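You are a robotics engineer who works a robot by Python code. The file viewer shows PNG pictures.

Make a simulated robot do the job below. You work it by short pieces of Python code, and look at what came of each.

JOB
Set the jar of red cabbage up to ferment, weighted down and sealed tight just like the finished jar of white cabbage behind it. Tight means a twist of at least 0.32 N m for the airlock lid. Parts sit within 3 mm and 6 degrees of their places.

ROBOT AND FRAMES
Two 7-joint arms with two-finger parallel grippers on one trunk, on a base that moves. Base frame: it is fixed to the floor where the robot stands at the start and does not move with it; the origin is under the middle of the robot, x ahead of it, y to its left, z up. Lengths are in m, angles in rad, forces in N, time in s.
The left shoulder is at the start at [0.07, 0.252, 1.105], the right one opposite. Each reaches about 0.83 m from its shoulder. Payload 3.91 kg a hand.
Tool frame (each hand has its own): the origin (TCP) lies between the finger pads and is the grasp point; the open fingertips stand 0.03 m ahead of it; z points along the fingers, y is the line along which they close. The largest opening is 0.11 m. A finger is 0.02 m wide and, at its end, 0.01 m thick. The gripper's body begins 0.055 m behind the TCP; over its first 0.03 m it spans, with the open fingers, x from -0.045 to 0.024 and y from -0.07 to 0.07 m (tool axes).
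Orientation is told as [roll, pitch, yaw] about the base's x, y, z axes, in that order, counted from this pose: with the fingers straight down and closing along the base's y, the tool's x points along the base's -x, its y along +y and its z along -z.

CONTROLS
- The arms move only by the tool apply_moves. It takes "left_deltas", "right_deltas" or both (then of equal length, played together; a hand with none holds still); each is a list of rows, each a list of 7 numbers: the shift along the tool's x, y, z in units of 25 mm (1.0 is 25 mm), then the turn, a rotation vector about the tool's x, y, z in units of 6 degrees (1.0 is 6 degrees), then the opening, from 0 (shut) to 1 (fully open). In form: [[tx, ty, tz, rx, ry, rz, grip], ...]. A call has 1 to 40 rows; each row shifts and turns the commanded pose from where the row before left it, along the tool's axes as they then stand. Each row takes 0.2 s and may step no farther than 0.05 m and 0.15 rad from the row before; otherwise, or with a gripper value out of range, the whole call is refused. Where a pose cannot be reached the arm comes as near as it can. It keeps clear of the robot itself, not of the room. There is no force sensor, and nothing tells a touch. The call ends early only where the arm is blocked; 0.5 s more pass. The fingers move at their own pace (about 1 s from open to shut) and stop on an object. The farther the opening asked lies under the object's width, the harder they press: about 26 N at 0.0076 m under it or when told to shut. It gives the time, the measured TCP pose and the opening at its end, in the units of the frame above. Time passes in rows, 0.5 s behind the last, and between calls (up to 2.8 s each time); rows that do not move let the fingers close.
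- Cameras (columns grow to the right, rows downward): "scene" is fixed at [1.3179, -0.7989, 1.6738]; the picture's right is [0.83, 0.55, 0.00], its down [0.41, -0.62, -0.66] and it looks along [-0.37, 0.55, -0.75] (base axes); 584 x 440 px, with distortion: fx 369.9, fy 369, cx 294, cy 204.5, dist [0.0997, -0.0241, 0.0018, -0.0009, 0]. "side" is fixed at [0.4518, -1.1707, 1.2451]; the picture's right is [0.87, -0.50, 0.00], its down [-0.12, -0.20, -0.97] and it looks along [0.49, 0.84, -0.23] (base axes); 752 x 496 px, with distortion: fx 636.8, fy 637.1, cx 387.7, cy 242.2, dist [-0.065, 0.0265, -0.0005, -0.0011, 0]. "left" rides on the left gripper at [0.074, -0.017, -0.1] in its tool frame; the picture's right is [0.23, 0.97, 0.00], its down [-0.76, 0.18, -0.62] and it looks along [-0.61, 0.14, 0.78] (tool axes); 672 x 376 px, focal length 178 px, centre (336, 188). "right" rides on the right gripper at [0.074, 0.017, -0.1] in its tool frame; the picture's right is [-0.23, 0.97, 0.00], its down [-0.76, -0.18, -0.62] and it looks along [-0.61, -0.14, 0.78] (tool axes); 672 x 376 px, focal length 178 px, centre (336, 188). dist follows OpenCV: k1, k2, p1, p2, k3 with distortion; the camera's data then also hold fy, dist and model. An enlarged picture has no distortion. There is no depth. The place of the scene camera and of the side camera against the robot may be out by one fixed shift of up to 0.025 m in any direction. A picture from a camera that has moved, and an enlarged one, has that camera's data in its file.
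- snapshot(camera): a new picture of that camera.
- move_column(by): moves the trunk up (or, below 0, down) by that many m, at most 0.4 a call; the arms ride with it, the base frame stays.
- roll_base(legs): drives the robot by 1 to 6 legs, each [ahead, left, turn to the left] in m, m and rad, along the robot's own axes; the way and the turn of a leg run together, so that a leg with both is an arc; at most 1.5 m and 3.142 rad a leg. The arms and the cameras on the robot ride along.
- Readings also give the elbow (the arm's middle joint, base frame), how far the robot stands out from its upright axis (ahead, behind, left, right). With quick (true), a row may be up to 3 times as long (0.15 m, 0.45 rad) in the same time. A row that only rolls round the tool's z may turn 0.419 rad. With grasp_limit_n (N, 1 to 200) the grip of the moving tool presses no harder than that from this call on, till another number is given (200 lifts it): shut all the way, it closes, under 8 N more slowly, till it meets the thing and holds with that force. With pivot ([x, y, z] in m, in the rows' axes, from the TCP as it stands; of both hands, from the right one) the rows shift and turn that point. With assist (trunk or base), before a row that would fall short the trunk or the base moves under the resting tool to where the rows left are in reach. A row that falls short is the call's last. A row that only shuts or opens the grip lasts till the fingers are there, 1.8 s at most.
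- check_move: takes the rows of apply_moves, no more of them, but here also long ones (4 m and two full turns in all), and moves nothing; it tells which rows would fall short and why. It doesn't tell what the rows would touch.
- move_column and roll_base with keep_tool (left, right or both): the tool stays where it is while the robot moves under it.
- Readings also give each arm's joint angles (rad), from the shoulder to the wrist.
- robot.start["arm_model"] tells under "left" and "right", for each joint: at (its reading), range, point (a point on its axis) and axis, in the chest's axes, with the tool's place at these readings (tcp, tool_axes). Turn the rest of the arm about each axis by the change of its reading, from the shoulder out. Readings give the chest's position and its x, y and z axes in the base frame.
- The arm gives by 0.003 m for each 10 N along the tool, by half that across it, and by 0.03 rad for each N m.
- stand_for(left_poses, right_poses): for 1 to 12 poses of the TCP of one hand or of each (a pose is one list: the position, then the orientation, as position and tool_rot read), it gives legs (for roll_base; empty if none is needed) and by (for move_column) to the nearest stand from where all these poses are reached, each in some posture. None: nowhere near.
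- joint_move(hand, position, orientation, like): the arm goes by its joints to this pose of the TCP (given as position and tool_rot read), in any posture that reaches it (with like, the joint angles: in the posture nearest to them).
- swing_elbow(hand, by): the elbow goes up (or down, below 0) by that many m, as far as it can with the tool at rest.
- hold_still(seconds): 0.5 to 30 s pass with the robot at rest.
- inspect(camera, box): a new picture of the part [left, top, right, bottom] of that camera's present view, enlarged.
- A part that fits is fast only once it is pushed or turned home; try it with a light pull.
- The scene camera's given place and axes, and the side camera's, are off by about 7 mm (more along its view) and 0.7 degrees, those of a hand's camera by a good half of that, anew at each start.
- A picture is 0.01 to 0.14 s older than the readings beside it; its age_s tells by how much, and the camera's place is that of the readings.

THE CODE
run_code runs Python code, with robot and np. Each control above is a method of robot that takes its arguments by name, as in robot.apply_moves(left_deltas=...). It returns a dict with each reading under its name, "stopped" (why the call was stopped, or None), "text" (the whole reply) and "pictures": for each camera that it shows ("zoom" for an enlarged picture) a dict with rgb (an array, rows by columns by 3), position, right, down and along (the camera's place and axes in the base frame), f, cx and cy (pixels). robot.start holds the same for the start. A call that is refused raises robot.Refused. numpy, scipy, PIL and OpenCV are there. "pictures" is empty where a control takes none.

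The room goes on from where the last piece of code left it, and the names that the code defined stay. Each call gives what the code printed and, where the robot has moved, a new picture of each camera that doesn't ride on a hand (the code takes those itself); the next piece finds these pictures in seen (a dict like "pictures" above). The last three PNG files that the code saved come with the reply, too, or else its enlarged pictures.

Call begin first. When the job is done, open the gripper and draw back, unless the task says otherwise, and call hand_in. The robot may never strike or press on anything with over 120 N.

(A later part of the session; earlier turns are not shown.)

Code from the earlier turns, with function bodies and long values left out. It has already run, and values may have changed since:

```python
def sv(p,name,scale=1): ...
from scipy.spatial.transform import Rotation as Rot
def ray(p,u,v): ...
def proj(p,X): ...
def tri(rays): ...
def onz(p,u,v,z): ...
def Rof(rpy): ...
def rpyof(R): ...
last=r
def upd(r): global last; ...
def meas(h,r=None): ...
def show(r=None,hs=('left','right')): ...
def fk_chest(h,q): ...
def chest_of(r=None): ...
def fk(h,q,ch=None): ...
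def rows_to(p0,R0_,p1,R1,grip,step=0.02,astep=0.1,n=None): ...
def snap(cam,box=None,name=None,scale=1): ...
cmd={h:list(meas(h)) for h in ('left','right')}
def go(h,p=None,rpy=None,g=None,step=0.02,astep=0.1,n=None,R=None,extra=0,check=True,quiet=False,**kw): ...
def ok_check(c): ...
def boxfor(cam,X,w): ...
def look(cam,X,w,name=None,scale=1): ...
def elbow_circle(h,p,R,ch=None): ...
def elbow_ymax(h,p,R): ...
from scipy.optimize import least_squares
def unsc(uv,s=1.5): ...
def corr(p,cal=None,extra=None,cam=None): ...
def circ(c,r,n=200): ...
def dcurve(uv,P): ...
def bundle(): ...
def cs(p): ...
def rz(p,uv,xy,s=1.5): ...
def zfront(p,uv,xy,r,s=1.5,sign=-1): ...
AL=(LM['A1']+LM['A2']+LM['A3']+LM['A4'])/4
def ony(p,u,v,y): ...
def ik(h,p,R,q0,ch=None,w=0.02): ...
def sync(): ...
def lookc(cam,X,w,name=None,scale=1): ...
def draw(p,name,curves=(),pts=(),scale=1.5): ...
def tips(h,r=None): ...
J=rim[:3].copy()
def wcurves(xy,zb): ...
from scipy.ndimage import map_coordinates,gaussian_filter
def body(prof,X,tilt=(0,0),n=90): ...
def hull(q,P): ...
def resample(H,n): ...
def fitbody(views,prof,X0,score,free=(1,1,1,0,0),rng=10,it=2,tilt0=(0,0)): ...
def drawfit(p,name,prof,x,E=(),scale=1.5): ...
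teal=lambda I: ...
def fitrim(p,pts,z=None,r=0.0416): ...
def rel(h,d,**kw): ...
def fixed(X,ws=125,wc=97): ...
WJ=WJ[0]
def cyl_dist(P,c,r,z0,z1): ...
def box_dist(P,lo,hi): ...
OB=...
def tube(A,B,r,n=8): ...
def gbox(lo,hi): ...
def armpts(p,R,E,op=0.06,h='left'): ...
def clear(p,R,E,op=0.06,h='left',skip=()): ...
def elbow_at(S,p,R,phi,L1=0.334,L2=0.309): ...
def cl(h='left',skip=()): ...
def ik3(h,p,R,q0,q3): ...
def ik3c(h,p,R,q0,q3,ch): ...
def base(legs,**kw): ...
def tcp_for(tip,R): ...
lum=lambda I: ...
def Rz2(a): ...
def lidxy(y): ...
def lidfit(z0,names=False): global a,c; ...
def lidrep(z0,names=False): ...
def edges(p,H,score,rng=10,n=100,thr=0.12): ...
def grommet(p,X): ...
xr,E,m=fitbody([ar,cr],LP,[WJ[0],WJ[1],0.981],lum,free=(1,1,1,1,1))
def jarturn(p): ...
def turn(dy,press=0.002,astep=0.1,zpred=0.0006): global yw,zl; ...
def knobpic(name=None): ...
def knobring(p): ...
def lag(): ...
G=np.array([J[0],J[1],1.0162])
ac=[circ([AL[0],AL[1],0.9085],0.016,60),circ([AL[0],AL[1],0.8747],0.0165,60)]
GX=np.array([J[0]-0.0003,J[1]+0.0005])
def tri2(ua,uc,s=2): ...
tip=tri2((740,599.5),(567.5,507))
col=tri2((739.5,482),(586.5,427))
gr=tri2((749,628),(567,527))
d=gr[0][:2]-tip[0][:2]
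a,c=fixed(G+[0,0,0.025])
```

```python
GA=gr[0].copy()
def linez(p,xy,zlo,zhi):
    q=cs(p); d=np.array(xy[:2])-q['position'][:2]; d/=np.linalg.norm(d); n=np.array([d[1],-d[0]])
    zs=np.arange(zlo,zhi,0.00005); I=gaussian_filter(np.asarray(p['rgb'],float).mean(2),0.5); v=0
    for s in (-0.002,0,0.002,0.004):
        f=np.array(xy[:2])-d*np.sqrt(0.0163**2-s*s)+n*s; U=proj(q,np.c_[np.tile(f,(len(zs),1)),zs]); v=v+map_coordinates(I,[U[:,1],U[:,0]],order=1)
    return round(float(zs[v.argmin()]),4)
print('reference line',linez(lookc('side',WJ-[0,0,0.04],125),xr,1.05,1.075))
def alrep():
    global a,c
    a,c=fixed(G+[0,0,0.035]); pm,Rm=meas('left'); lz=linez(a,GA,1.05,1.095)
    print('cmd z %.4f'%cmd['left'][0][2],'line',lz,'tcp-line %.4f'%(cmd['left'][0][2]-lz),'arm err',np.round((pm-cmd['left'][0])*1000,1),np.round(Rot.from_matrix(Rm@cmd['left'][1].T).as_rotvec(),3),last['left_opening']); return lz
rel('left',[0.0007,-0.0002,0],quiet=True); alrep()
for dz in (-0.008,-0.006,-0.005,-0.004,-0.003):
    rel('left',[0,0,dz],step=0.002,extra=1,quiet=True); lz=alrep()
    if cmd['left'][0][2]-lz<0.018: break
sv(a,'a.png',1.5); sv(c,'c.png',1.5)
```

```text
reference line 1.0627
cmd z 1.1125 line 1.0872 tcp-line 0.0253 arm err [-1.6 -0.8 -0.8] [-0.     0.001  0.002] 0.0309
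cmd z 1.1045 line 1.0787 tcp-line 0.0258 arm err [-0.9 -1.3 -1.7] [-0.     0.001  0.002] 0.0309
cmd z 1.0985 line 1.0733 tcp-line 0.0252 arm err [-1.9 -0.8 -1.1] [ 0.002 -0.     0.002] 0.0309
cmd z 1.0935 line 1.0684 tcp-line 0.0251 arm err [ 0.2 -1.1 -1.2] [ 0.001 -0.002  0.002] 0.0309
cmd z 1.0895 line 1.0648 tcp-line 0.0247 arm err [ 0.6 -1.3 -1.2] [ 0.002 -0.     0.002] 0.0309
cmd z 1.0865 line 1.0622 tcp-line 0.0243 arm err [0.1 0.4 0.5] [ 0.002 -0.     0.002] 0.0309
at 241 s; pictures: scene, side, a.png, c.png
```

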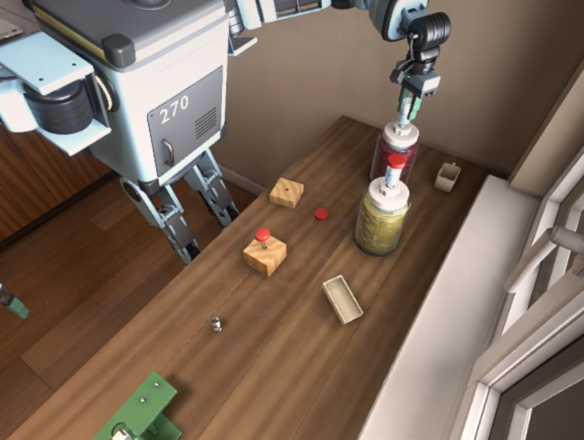

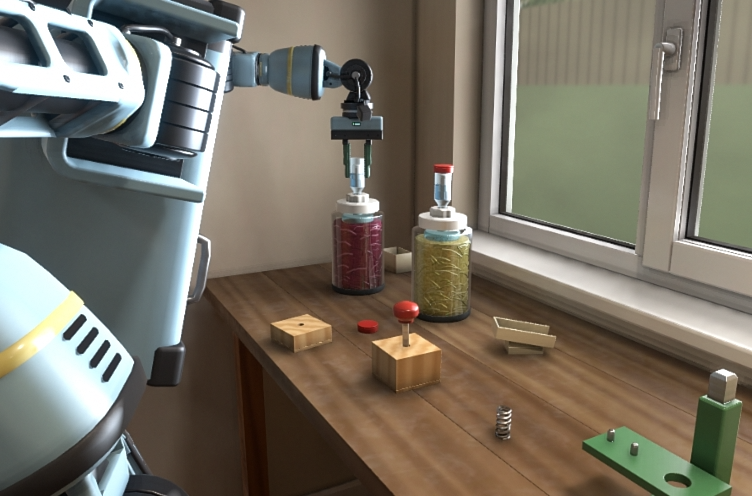

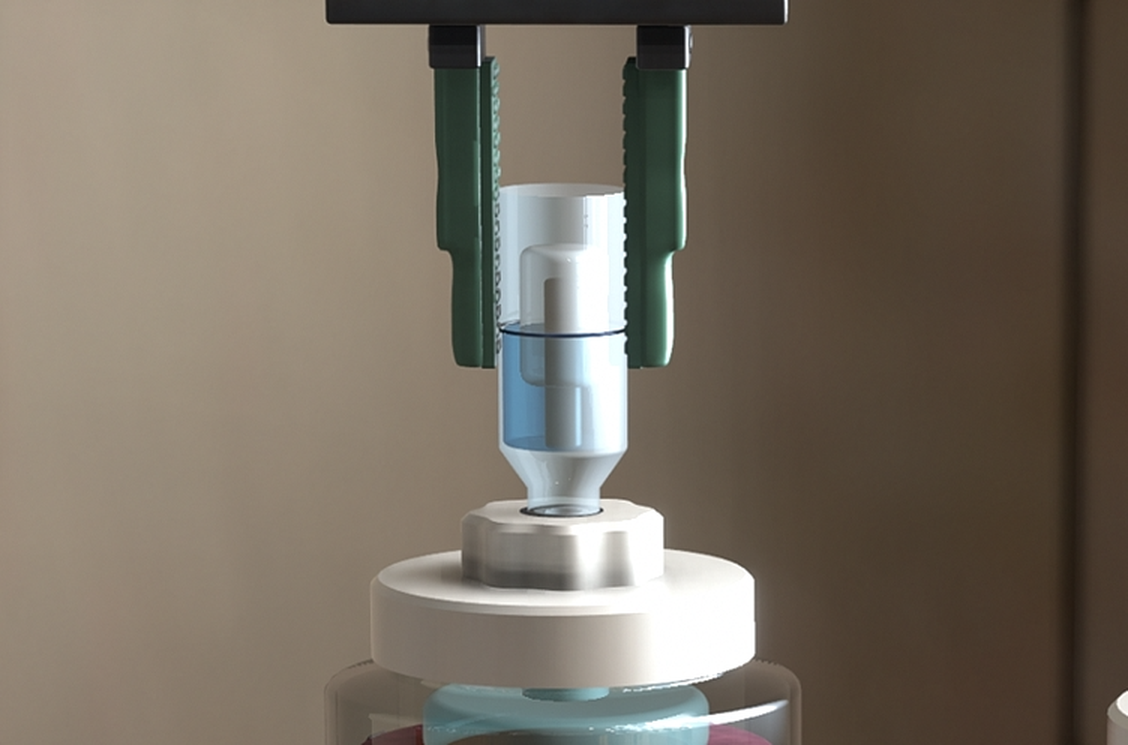

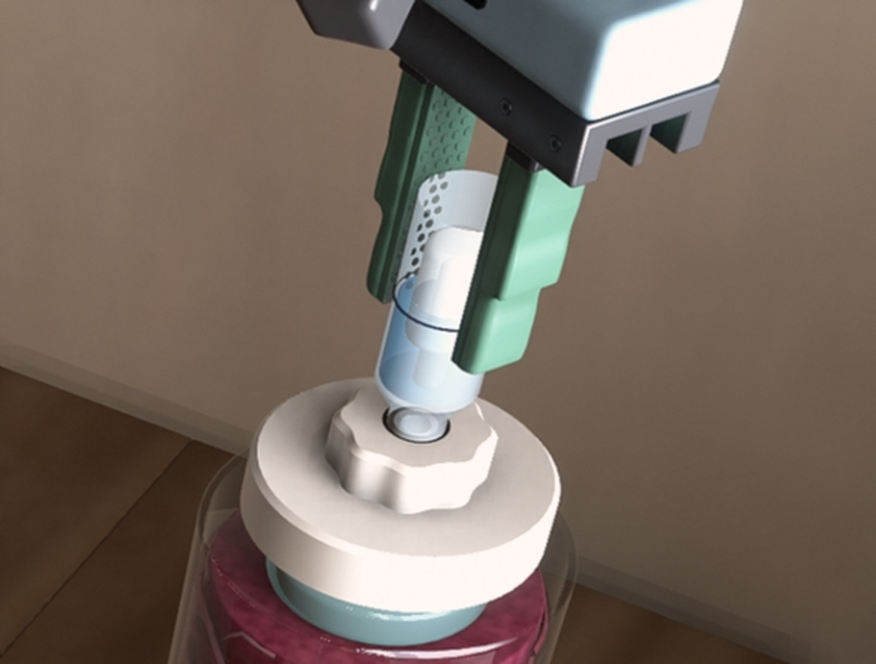

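```python
for dz in (-0.003,-0.003):
    rel('left',[0,0,dz],step=0.001,extra=2,quiet=True); lz=alrep()
print('light pull')
for z in (1.0875,1.0885,1.0895):
    go('left',[*cmd['left'][0][:2],z],step=0.001,extra=1,quiet=True); lz2=alrep()
    if lz2-lz>0.0006: break
```

```text
cmd z 1.0835 line 1.0626 tcp-line 0.0209 arm err [-1.7  1.1  3. ] [ 0.001 -0.002  0.002] 0.0309
cmd z 1.0805 line 1.0626 tcp-line 0.0179 arm err [-1.7  1.1  6. ] [ 0.001 -0.002  0.002] 0.0309
light pull
cmd z 1.0875 line 1.0626 tcp-line 0.0249 arm err [-1.8  1.1 -1. ] [ 0.    -0.004  0.002] 0.0309
cmd z 1.0885 line 1.0626 tcp-line 0.0259 arm err [-1.7  1.1 -2. ] [ 0.001 -0.003  0.002] 0.0309
cmd z 1.0895 line 1.0626 tcp-line 0.0269 arm err [-1.6  1.1 -3. ] [-0.001 -0.002  0.002] 0.0309
at 247 s; pictures: scene, side, 640_zoom.png, 643_zoom.png, 644_zoom.png
```

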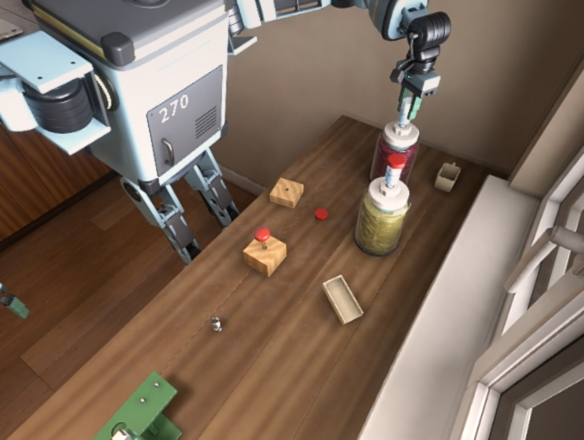

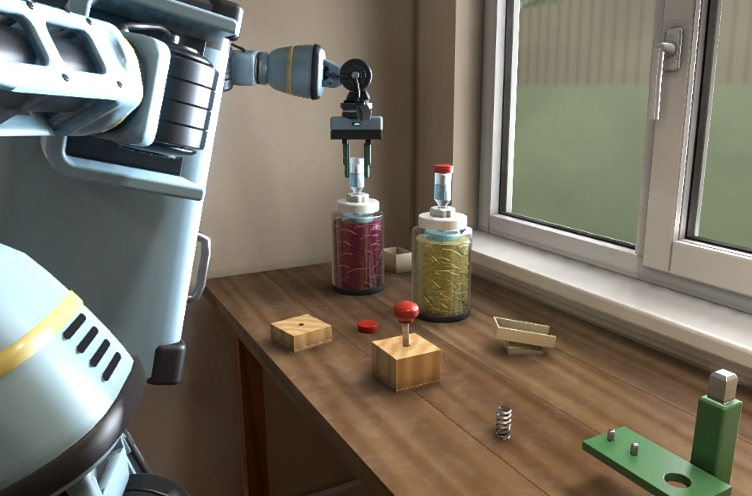

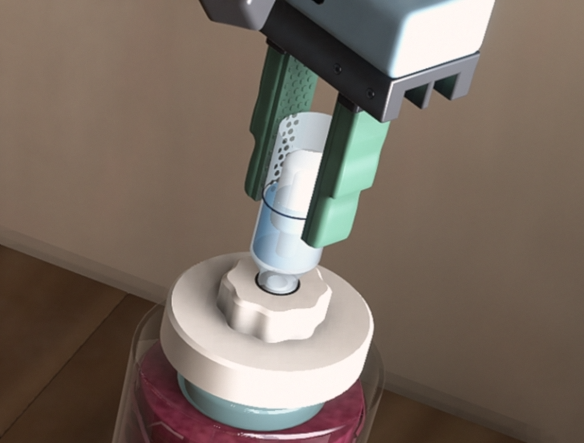

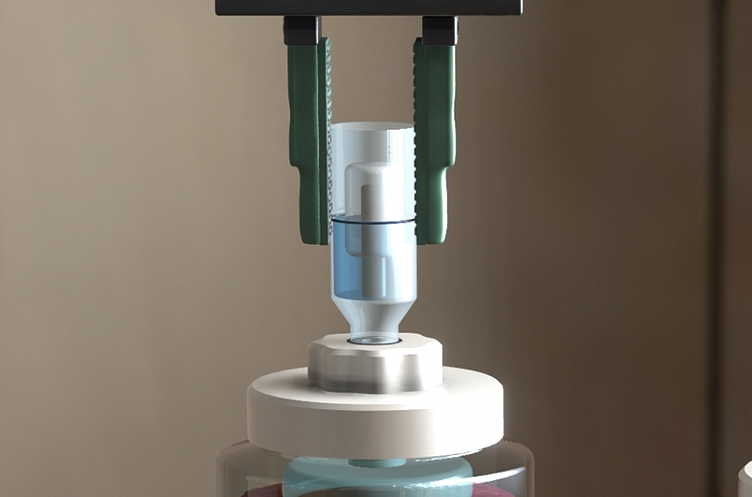

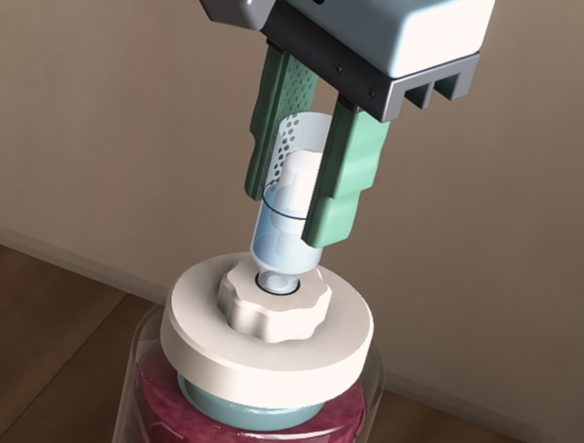

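```python
go('left',[*cmd['left'][0][:2],1.086],step=0.001,extra=1,quiet=True)
go('left',g=0.55,extra=3)
rel('left',[0,0,0.08],step=0.012)
print('line',linez(lookc('side',G+[0,0,0.035],125),GA,1.05,1.095))
_old=OB['redjar']; OB['redjar']=lambda P:np.minimum(_old(P),cyl_dist(P,GA,0.02,0.8,1.102))
go('left',[1.02,-0.06,1.16],step=0.025); print(cl())
CP=[(0.0195,0),(0.0195,0.011),(0.0185,0.012)]
red=lambda I:I[...,0]/(I.sum(2)+30)*300
a,c=fixed(np.array([0.995,-0.15,0.805])); xk,E,m=fitbody([a,c],CP,[0.995,-0.15,0.7975],red); print('cap',xk,m)
go('left',[xk[0],xk[1],1.0],[0,0,1.05],step=0.025); print(cl())
go('left',[xk[0],xk[1],0.87],step=0.02,extra=4); print(cl())
a,c=fixed(np.array([0.995,-0.15,0.82])); xk2,E,m=fitbody([a],CP,xk[:3],red,free=(1,1,0,0,0)); print('cap',xk2,m)
kc=[circ([xk[0],xk[1],0.8095],0.019,60)]
draw(a,'a.png',kc,tips('left')); b=lookc('left',xk[:3]+[0,0,0.012],200); draw(b,'b.png',kc,tips('left')); draw(c,'c.png',kc,tips('left'))
```

```text
check: every row is in reach
left at [1.1043 0.095  1.0838] [-0.002 -0.002  1.052] err mm [-0.5061  0.1969 -2.2   ] rot err [ 0.0007 -0.0027  0.002 ] open 0.061 elbow [0.8218, 0.2181, 1.2931] q [2.066, 0.789, -1.89, 1.349, -1.363, 1.489, -1.576]
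check: every row is in reach
left at [1.1042 0.0942 1.1656] [-0.002 -0.002  1.052] err mm [-0.6061 -0.6031 -0.4   ] rot err [ 0.0007 -0.0027  0.002 ] open 0.061 elbow [0.8211, 0.2101, 1.3249] q [2.173, 0.761, -1.831, 1.281, -1.318, 1.648, -1.602]
line 1.0626
check: every row is in reach
left at [ 1.0195 -0.06    1.1572] [-0.002 -0.002  1.052] err mm [-0.5  0.  -2.8] rot err [ 0.0007 -0.0027  0.002 ] open 0.061 elbow [0.8344, 0.1821, 1.3457] q [2.258, 0.663, -1.819, 1.737, -1.229, 1.55, -1.072]
[(0.108, 'fore', 'wall'), (0.108, 'hand', 'white'), (0.149, 'hand', 'redjar'), (0.188, 'wrist', 'white')]
cap [ 0.9958 -0.1515  0.7977  0.      0.    ] 0.7147162222999754
check: every row is in reach
left at [ 0.9953 -0.151   0.999 ] [-0.002 -0.002  1.052] err mm [-0.5446  0.4504 -1.    ] rot err [ 0.0007 -0.0027  0.002 ] open 0.061 elbow [0.8844, 0.1241, 1.2803] q [1.972, 0.454, -1.918, 1.789, -1.48, 1.274, -0.801]
[(0.059, 'hand', 'white'), (0.09, 'hand', 'airlock'), (0.103, 'wrist', 'white'), (0.151, 'fore', 'redjar')]
check: every row is in reach
left at [ 0.9946 -0.1517  0.8671] [-0.002 -0.002  1.052] err mm [-1.2446 -0.2496 -2.9   ] rot err [ 0.0007 -0.0027  0.002 ] open 0.061 elbow [0.8956, 0.1012, 1.2052] q [1.754, 0.374, -2.049, 1.648, -1.669, 1.08, -0.787]
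[(0.029, 'hand', 'airlock'), (0.03, 'hand', 'white'), (0.062, 'wrist', 'white'), (0.086, 'wrist', 'airlock')]
cap [ 0.9954 -0.1522  0.7977  0.      0.    ] 0.874907709924178
at 258 s; pictures: scene, side, a.png, b.png, c.png
```

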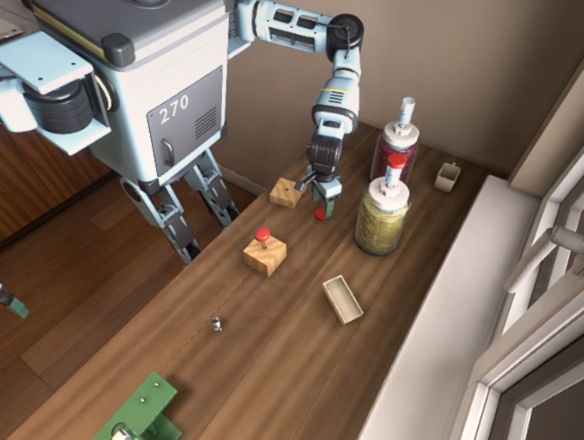

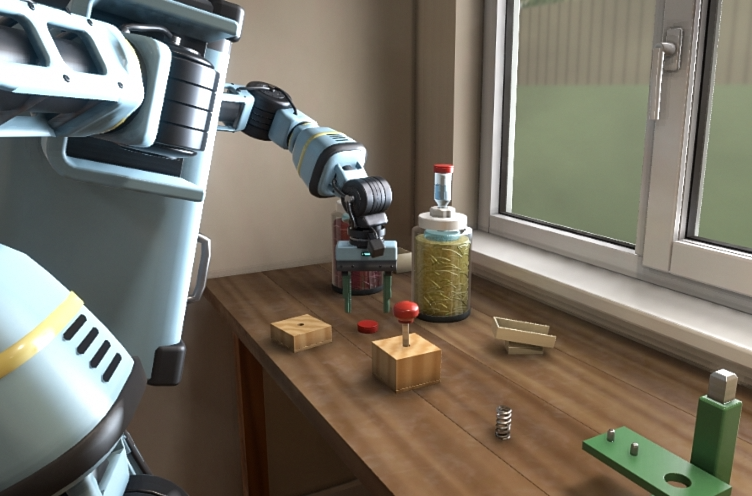

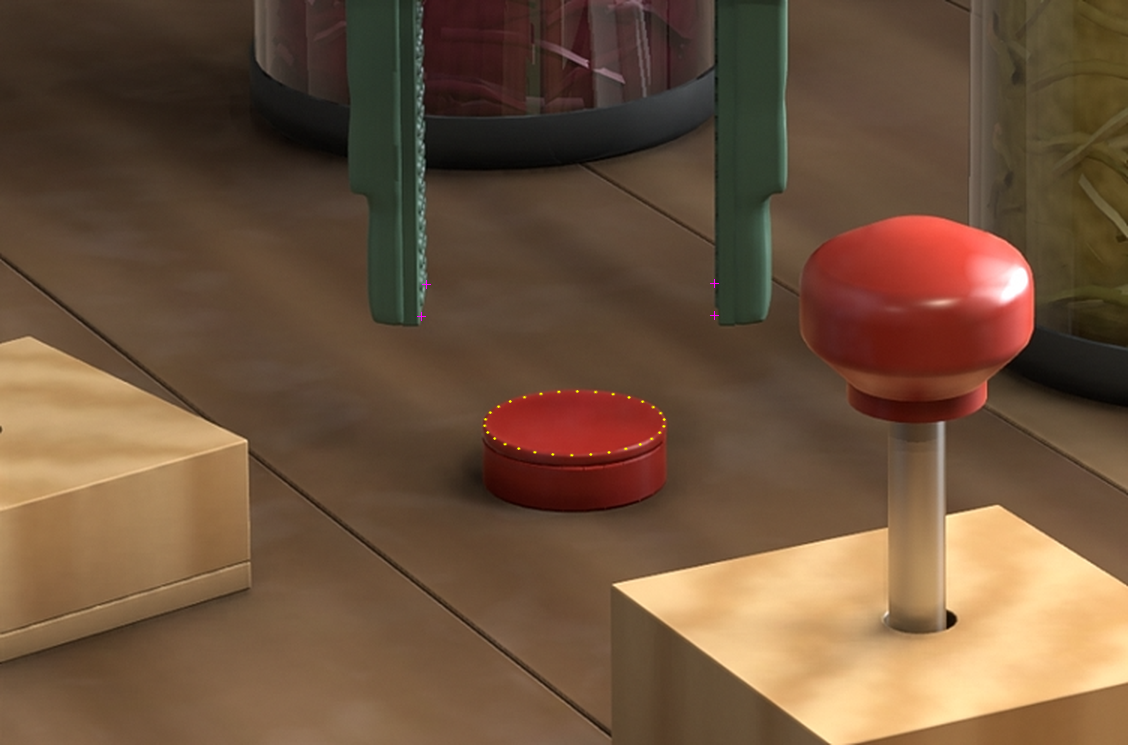

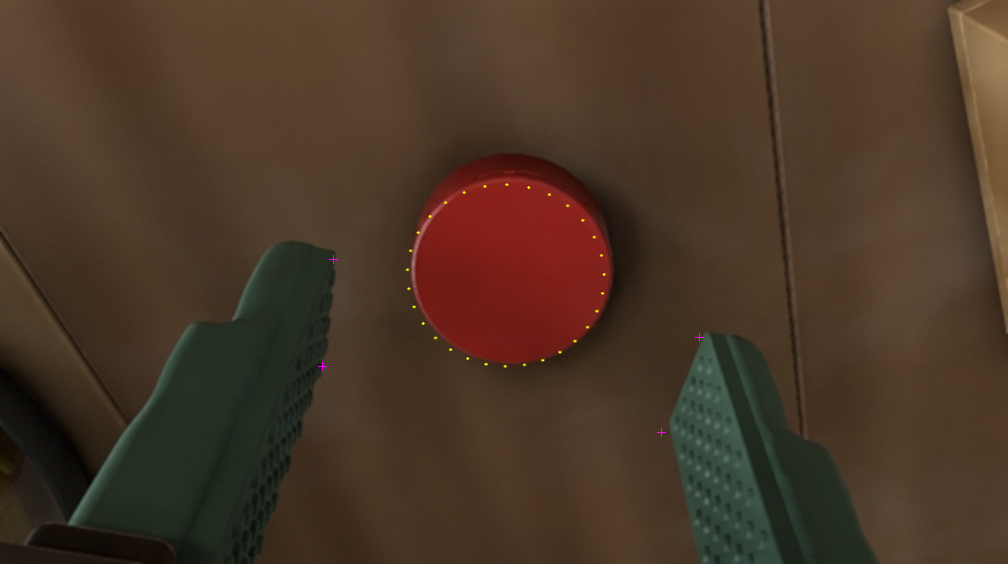

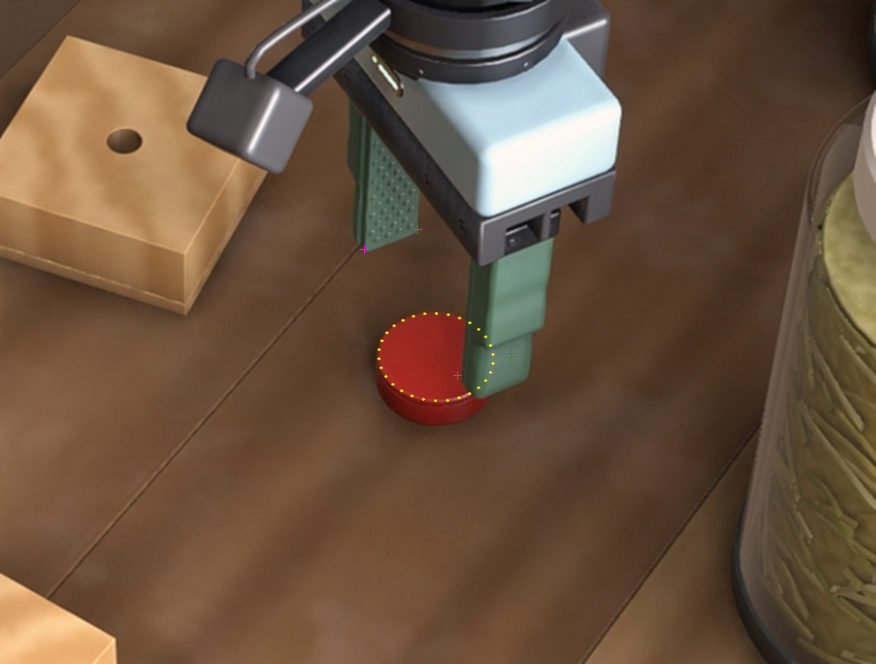

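```python
go('left',[xk[0]+0.0003,xk[1]-0.0002,0.8328],step=0.008,extra=1)
go('left',g=0.0,extra=3,grasp_limit_n=20)
a=lookc('side',xk[:3],125,'b.png',1.5)
CO=0.8328-0.7975
rel('left',[0,0,0.04],step=0.01)
go('left',[0.99,-0.14,1.16],step=0.025); print(cl())
go('left',[1.02,-0.06,1.17],step=0.025)
go('left',[GA[0],GA[1]-0.0005,1.17],step=0.02); print(cl())
go('left',[GA[0],GA[1]-0.0005,1.105+CO],step=0.008,extra=2)
AT=np.array([GA[0],GA[1],1.0967])
a,c=fixed(AT); sv(a,'a.png',2); sv(c,'c.png',2)
x,E,m=fitbody([a,c],CP,[GA[0],GA[1],1.105],red); print('cap',x,(x[:2]-GA[:2])*1000,m)
```

```text
check: every row is in reach
left at [ 0.9965 -0.1515  0.8302] [-0.002 -0.002  1.052] err mm [ 0.3554  0.1504 -2.6   ] rot err [ 0.0007 -0.0027  0.002 ] open 0.061 elbow [0.8934, 0.0924, 1.1806] q [1.684, 0.346, -2.068, 1.576, -1.709, 1.037, -0.799]
check: every row is in reach
left at [ 0.997  -0.1512  0.8301] [-0.002  0.     1.052] err mm [ 0.8554  0.4504 -2.7   ] rot err [-0.001  -0.0017  0.002 ] open 0.0381 elbow [0.8956, 0.0943, 1.1811] q [1.682, 0.346, -2.068, 1.574, -1.709, 1.037, -0.801]
check: every row is in reach
left at [ 0.9954 -0.152   0.8711] [-0.002 -0.002  1.052] err mm [-0.7446 -0.3496 -1.7   ] rot err [ 0.0007 -0.0027  0.002 ] open 0.0381 elbow [0.8968, 0.102, 1.2096] q [1.773, 0.375, -2.053, 1.658, -1.658, 1.082, -0.784]
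check: every row is in reach
left at [ 0.9895 -0.1399  1.1577] [ 0.002 -0.001  1.052] err mm [-0.5  0.1 -2.3] rot err [0.0019 0.0012 0.002 ] open 0.0381 elbow [0.8559, 0.1415, 1.3582] q [2.229, 0.503, -1.773, 1.773, -1.204, 1.51, -0.878]
[(0.129, 'hand', 'white'), (0.155, 'fore', 'wall'), (0.194, 'wrist', 'white'), (0.225, 'hand', 'redjar')]
check: every row is in reach
left at [ 1.0193 -0.0595  1.1665] [ 0.001 -0.001  1.052] err mm [-0.7  0.5 -3.5] rot err [0.0014 0.0004 0.002 ] open 0.0381 elbow [0.8334, 0.1894, 1.3435] q [2.22, 0.668, -1.775, 1.723, -1.241, 1.583, -1.077]
check: every row is in reach
left at [1.1024 0.095  1.1685] [ 0.001 -0.001  1.052] err mm [-0.7956 -0.4623 -1.5   ] rot err [0.0014 0.0004 0.002 ] open 0.0381 elbow [0.82, 0.2118, 1.3261] q [2.178, 0.764, -1.826, 1.281, -1.318, 1.656, -1.604]
[(0.036, 'hand', 'redjar'), (0.077, 'fore', 'wall'), (0.174, 'wrist', 'redjar'), (0.184, 'fore', 'redjar')]
check: every row is in reach
left at [1.1039 0.0964 1.1381] [ 0.001 -0.003  1.052] err mm [ 0.7044  0.9377 -2.2   ] rot err [ 0.0031 -0.0006  0.002 ] open 0.0381 elbow [0.8187, 0.2145, 1.3114] q [2.131, 0.78, -1.833, 1.312, -1.342, 1.604, -1.592]
cap [1.1029 0.0978 1.1045 0.     0.    ] [-0.3395  1.859 ] 0.7529218938215144
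at 270 s; pictures: scene, side, b.png, a.png, c.png
```

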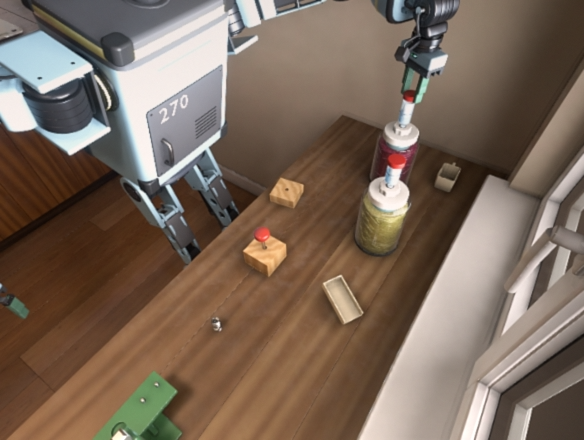

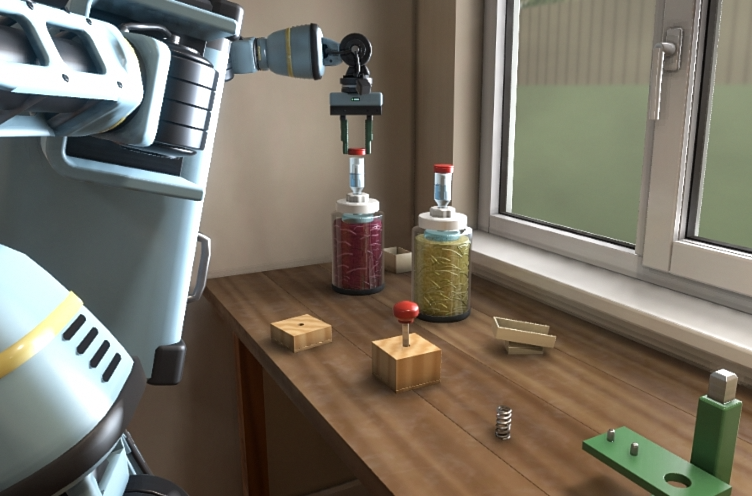

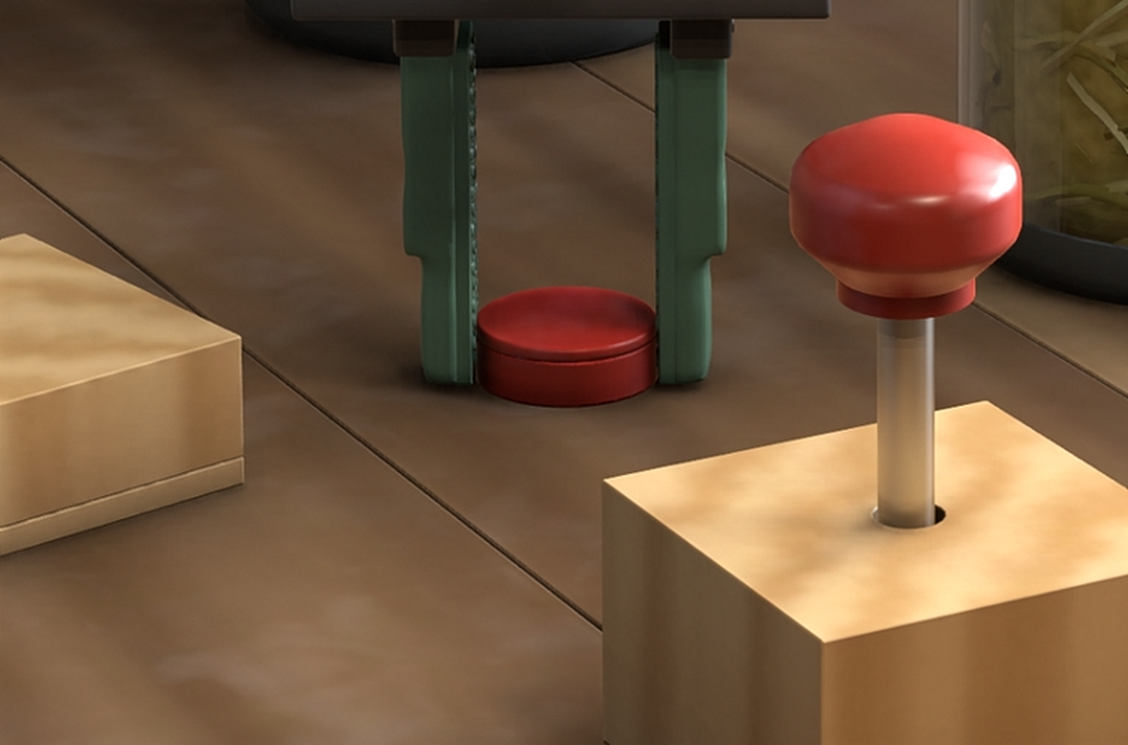

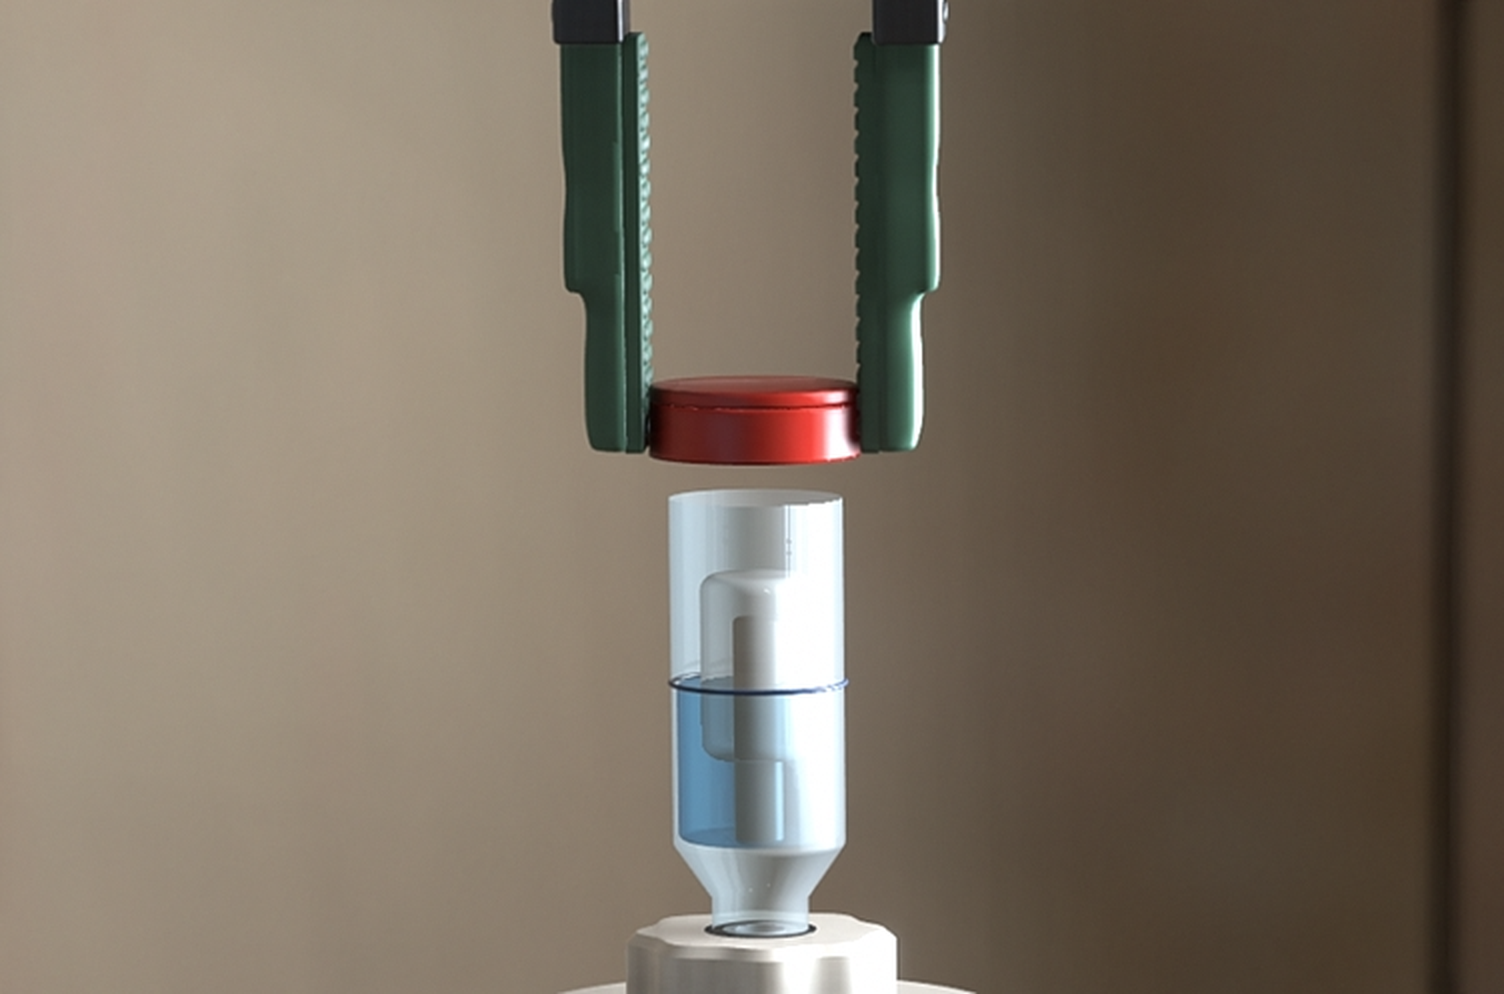

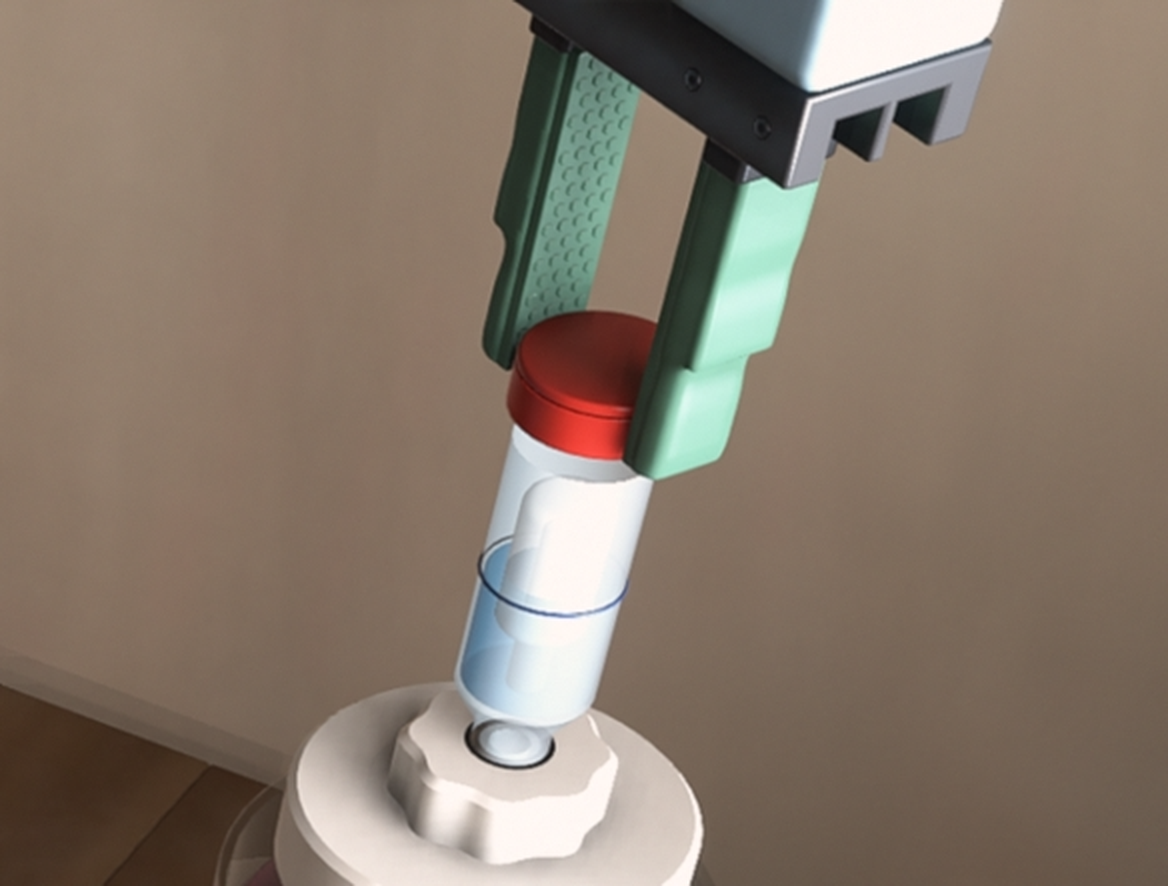

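```python
def fitcirc(obs,X0,r):
    f=lambda y:[dcurve(unsc(u,2),proj(cs(p),circ(y,r))) for p,us in obs for u in us]
    s=least_squares(f,X0,x_scale=1e-3); return s.x,np.round(s.fun,1)
top=fitcirc([(a,[(668,497),(843,497),(755,489),(755,505)]),(c,[(585,483),(530,463),(620,481),(512,435)])],AT,0.016); print('airlock top',top)
ln=fitcirc([(a,[(669,683),(849,683),(758,692)]),(c,[(478,562),(560,615),(500,597),(615,605),(497,540)])],[GA[0],GA[1],1.0626],0.0164); print('line',ln)
cb=fitcirc([(a,[(650,455),(861,455),(755,464)]),(c,[(507,402),(596,459),(540,443),(620,459)])],x[:3],0.0195); print('cap bottom',cb)
drawfit(c,'c.png',CP,x,E[1],2)
b=lookc('left',AT,150); draw(b,'b.png',[circ(top[0],0.016,60),circ(ln[0],0.0164,60),circ(x[:3],0.0195,60),circ(GA,0.0245,60)])
```

```text
airlock top (array([1.1029, 0.096 , 1.0968]), array([-0.1,  0.7, -0.7, -0. , -0.3, -0.1, -1. ,  0.3]))
line (array([1.1031, 0.0958, 1.0628]), array([ 0.4,  1.8,  0.2,  0.7, -1.2, -0.6,  0.1,  0.7]))
cap bottom (array([1.1034, 0.0969, 1.1046]), array([-0.2,  0.9,  0.4,  0.2, -0.4,  0.3, -1. ]))
at 270 s; pictures: c.png, b.png
```

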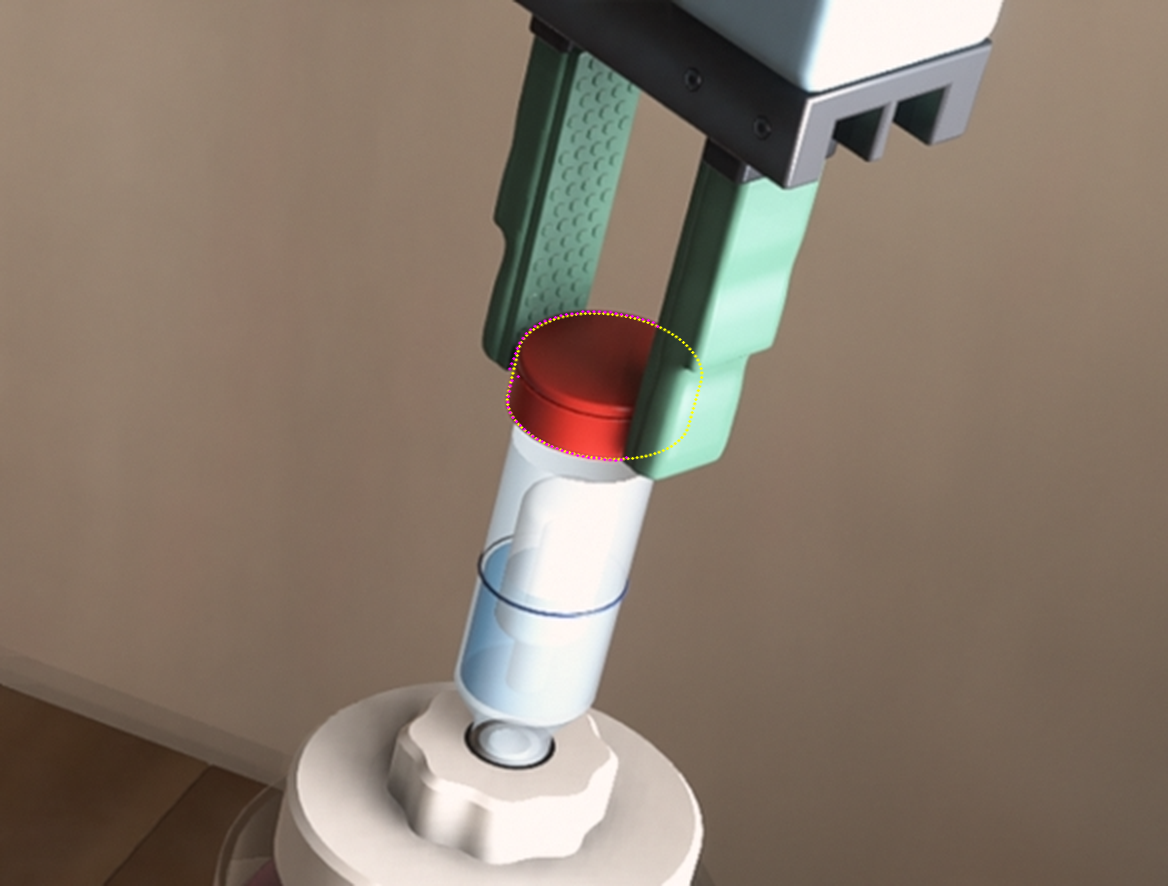

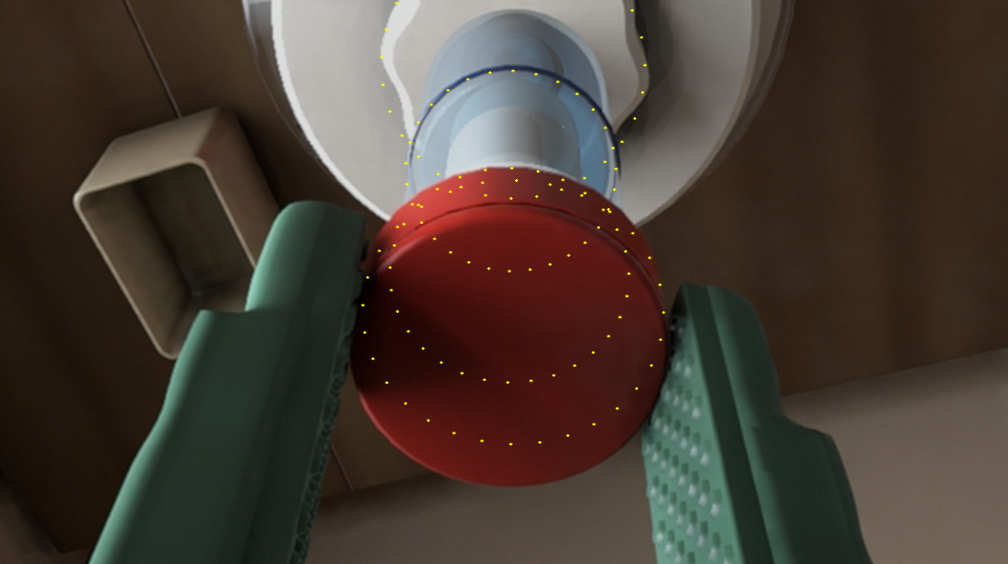

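```python
ar,cr=fixed(WJ); xc,E,m=fitbody([ar,cr],CP,[WJ[0],WJ[1],1.087],red); print('reference cap',xc,m)
def caprep(z0):
    global a,c
    a,c=fixed(AT); x,E,m=fitbody([a,c],CP,[GA[0],GA[1],z0],red,rng=14); pm,Rm=meas('left')
    print('cmd bottom %.4f seen %.4f'%(cmd['left'][0][2]-CO,x[2]),'xy',np.round((x[:2]-top[0][:2])*1000,1),'fit %.2f'%m,'line',linez(a,GA,1.05,1.075),'arm err',np.round((pm-cmd['left'][0])*1000,1),last['left_opening']); return x
rel('left',[-0.0004,-0.0013,-0.005],step=0.002,extra=1,quiet=True); x=caprep(1.0995)
for dz in (-0.005,-0.004,-0.003):
    rel('left',[0,0,dz],step=0.0015,extra=1,quiet=True); x=caprep(x[2]+dz*0.6)
    if x[2]-(cmd['left'][0][2]-CO)>0.001: break
sv(a,'a.png',1.5); sv(c,'c.png',1.5)
```

```text
reference cap [ 1.1699 -0.1418  1.0883  0.      0.    ] 0.695751961636935
cmd bottom 1.1000 seen 1.1000 xy [-0.4  0.3] fit 0.65 line 1.0626 arm err [ 1.  -0.2 -0.9] 0.0381
cmd bottom 1.0950 seen 1.0941 xy [-1.1  0.7] fit 0.61 line 1.0626 arm err [ 0.3  1.3 -3.2] 0.0381
cmd bottom 1.0910 seen 1.0909 xy [-0.3 -0. ] fit 0.74 line 1.0626 arm err [ 0.5  0.5 -2.4] 0.0381
cmd bottom 1.0880 seen 1.0876 xy [-0.9  0.3] fit 0.69 line 1.0626 arm err [ 1.   0.1 -1.1] 0.0381
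at 274 s; pictures: scene, side, a.png, c.png
```

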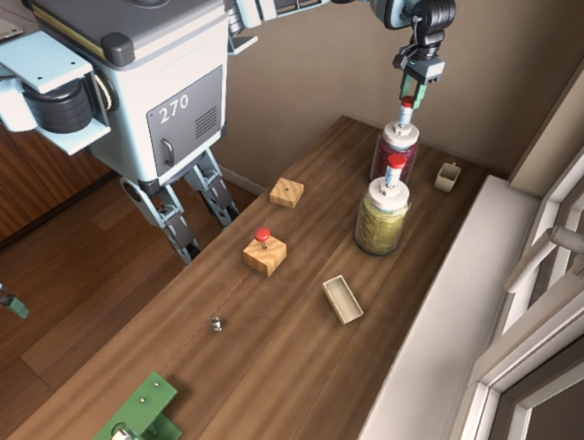

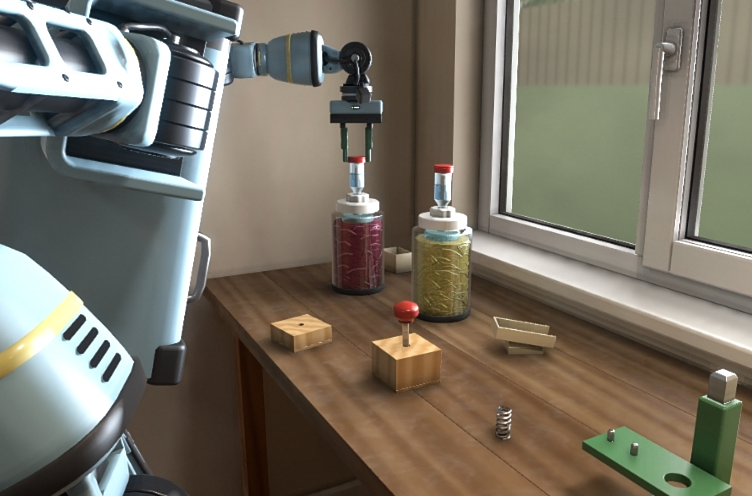

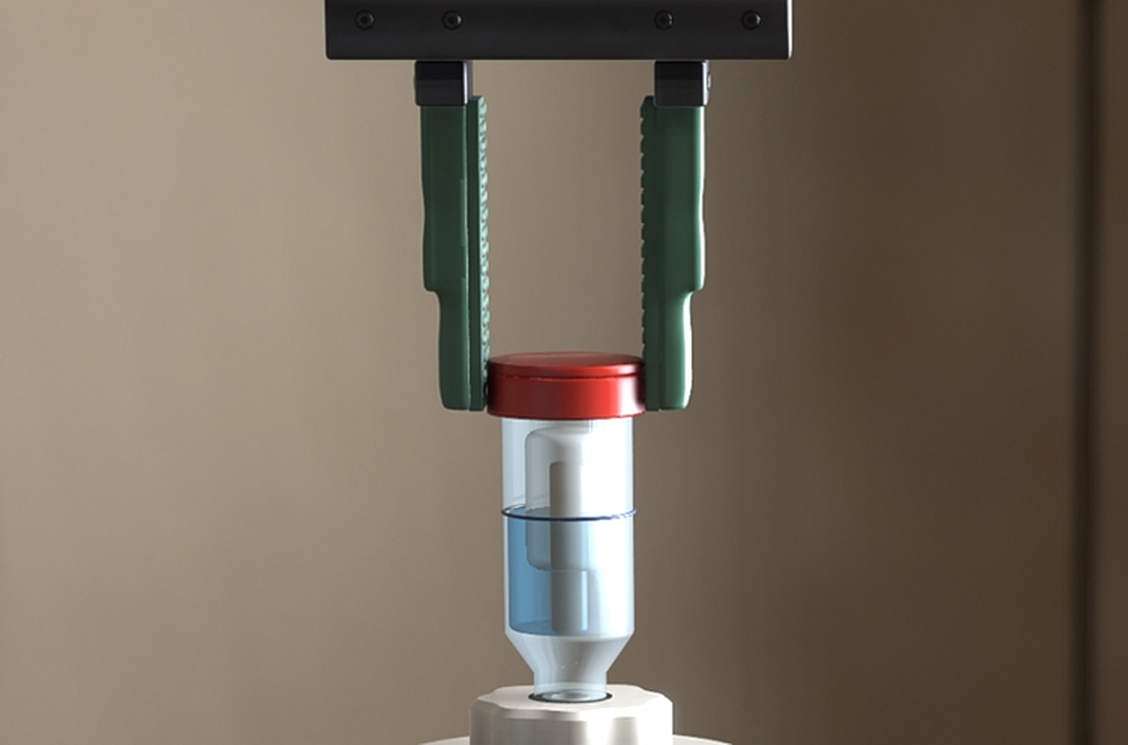

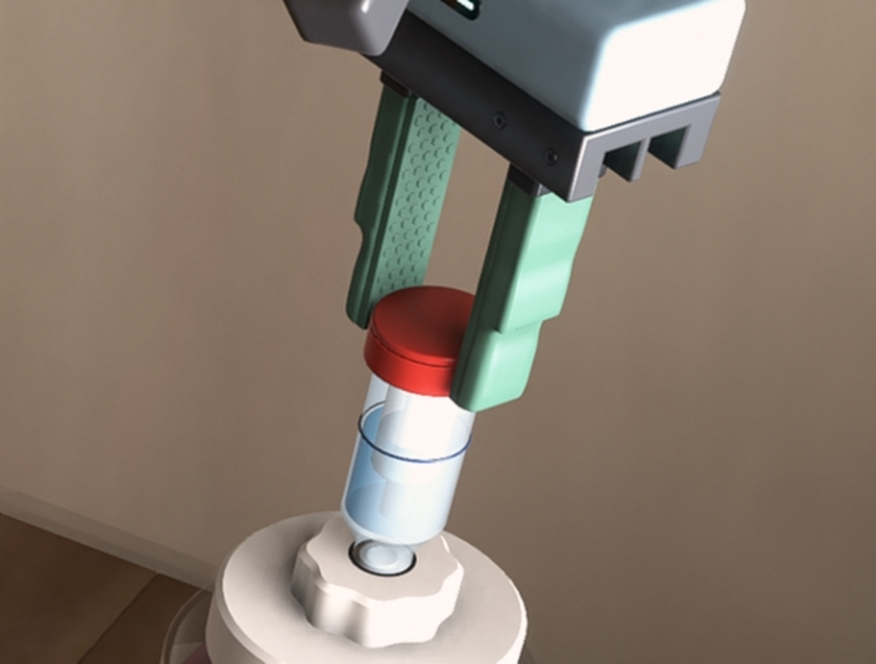

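```python
for dz in (-0.0025,-0.0025):
    rel('left',[0,0,dz],step=0.001,extra=2,quiet=True); x=caprep(1.0875)
zh=x[2]; print('light pull')
for zb in (1.088,1.089,1.0897):
    go('left',[*cmd['left'][0][:2],zb+CO],step=0.001,extra=1,quiet=True); x=caprep(zh)
    if x[2]-zh>0.0007: break
sv(a,'a.png',1.5); sv(c,'c.png',1.5)
```

```text
cmd bottom 1.0855 seen 1.0867 xy [-0.9  0.5] fit 0.50 line 1.0626 arm err [0.  1.1 0.1] 0.0381
cmd bottom 1.0830 seen 1.0864 xy [-1.   0.1] fit 0.67 line 1.0625 arm err [-0.2  0.7  2.5] 0.0381
light pull
cmd bottom 1.0880 seen 1.0875 xy [-1.3  0.5] fit 0.59 line 1.0626 arm err [ 0.3  1.  -2.9] 0.0381
at 278 s; pictures: scene, side, a.png, c.png
```

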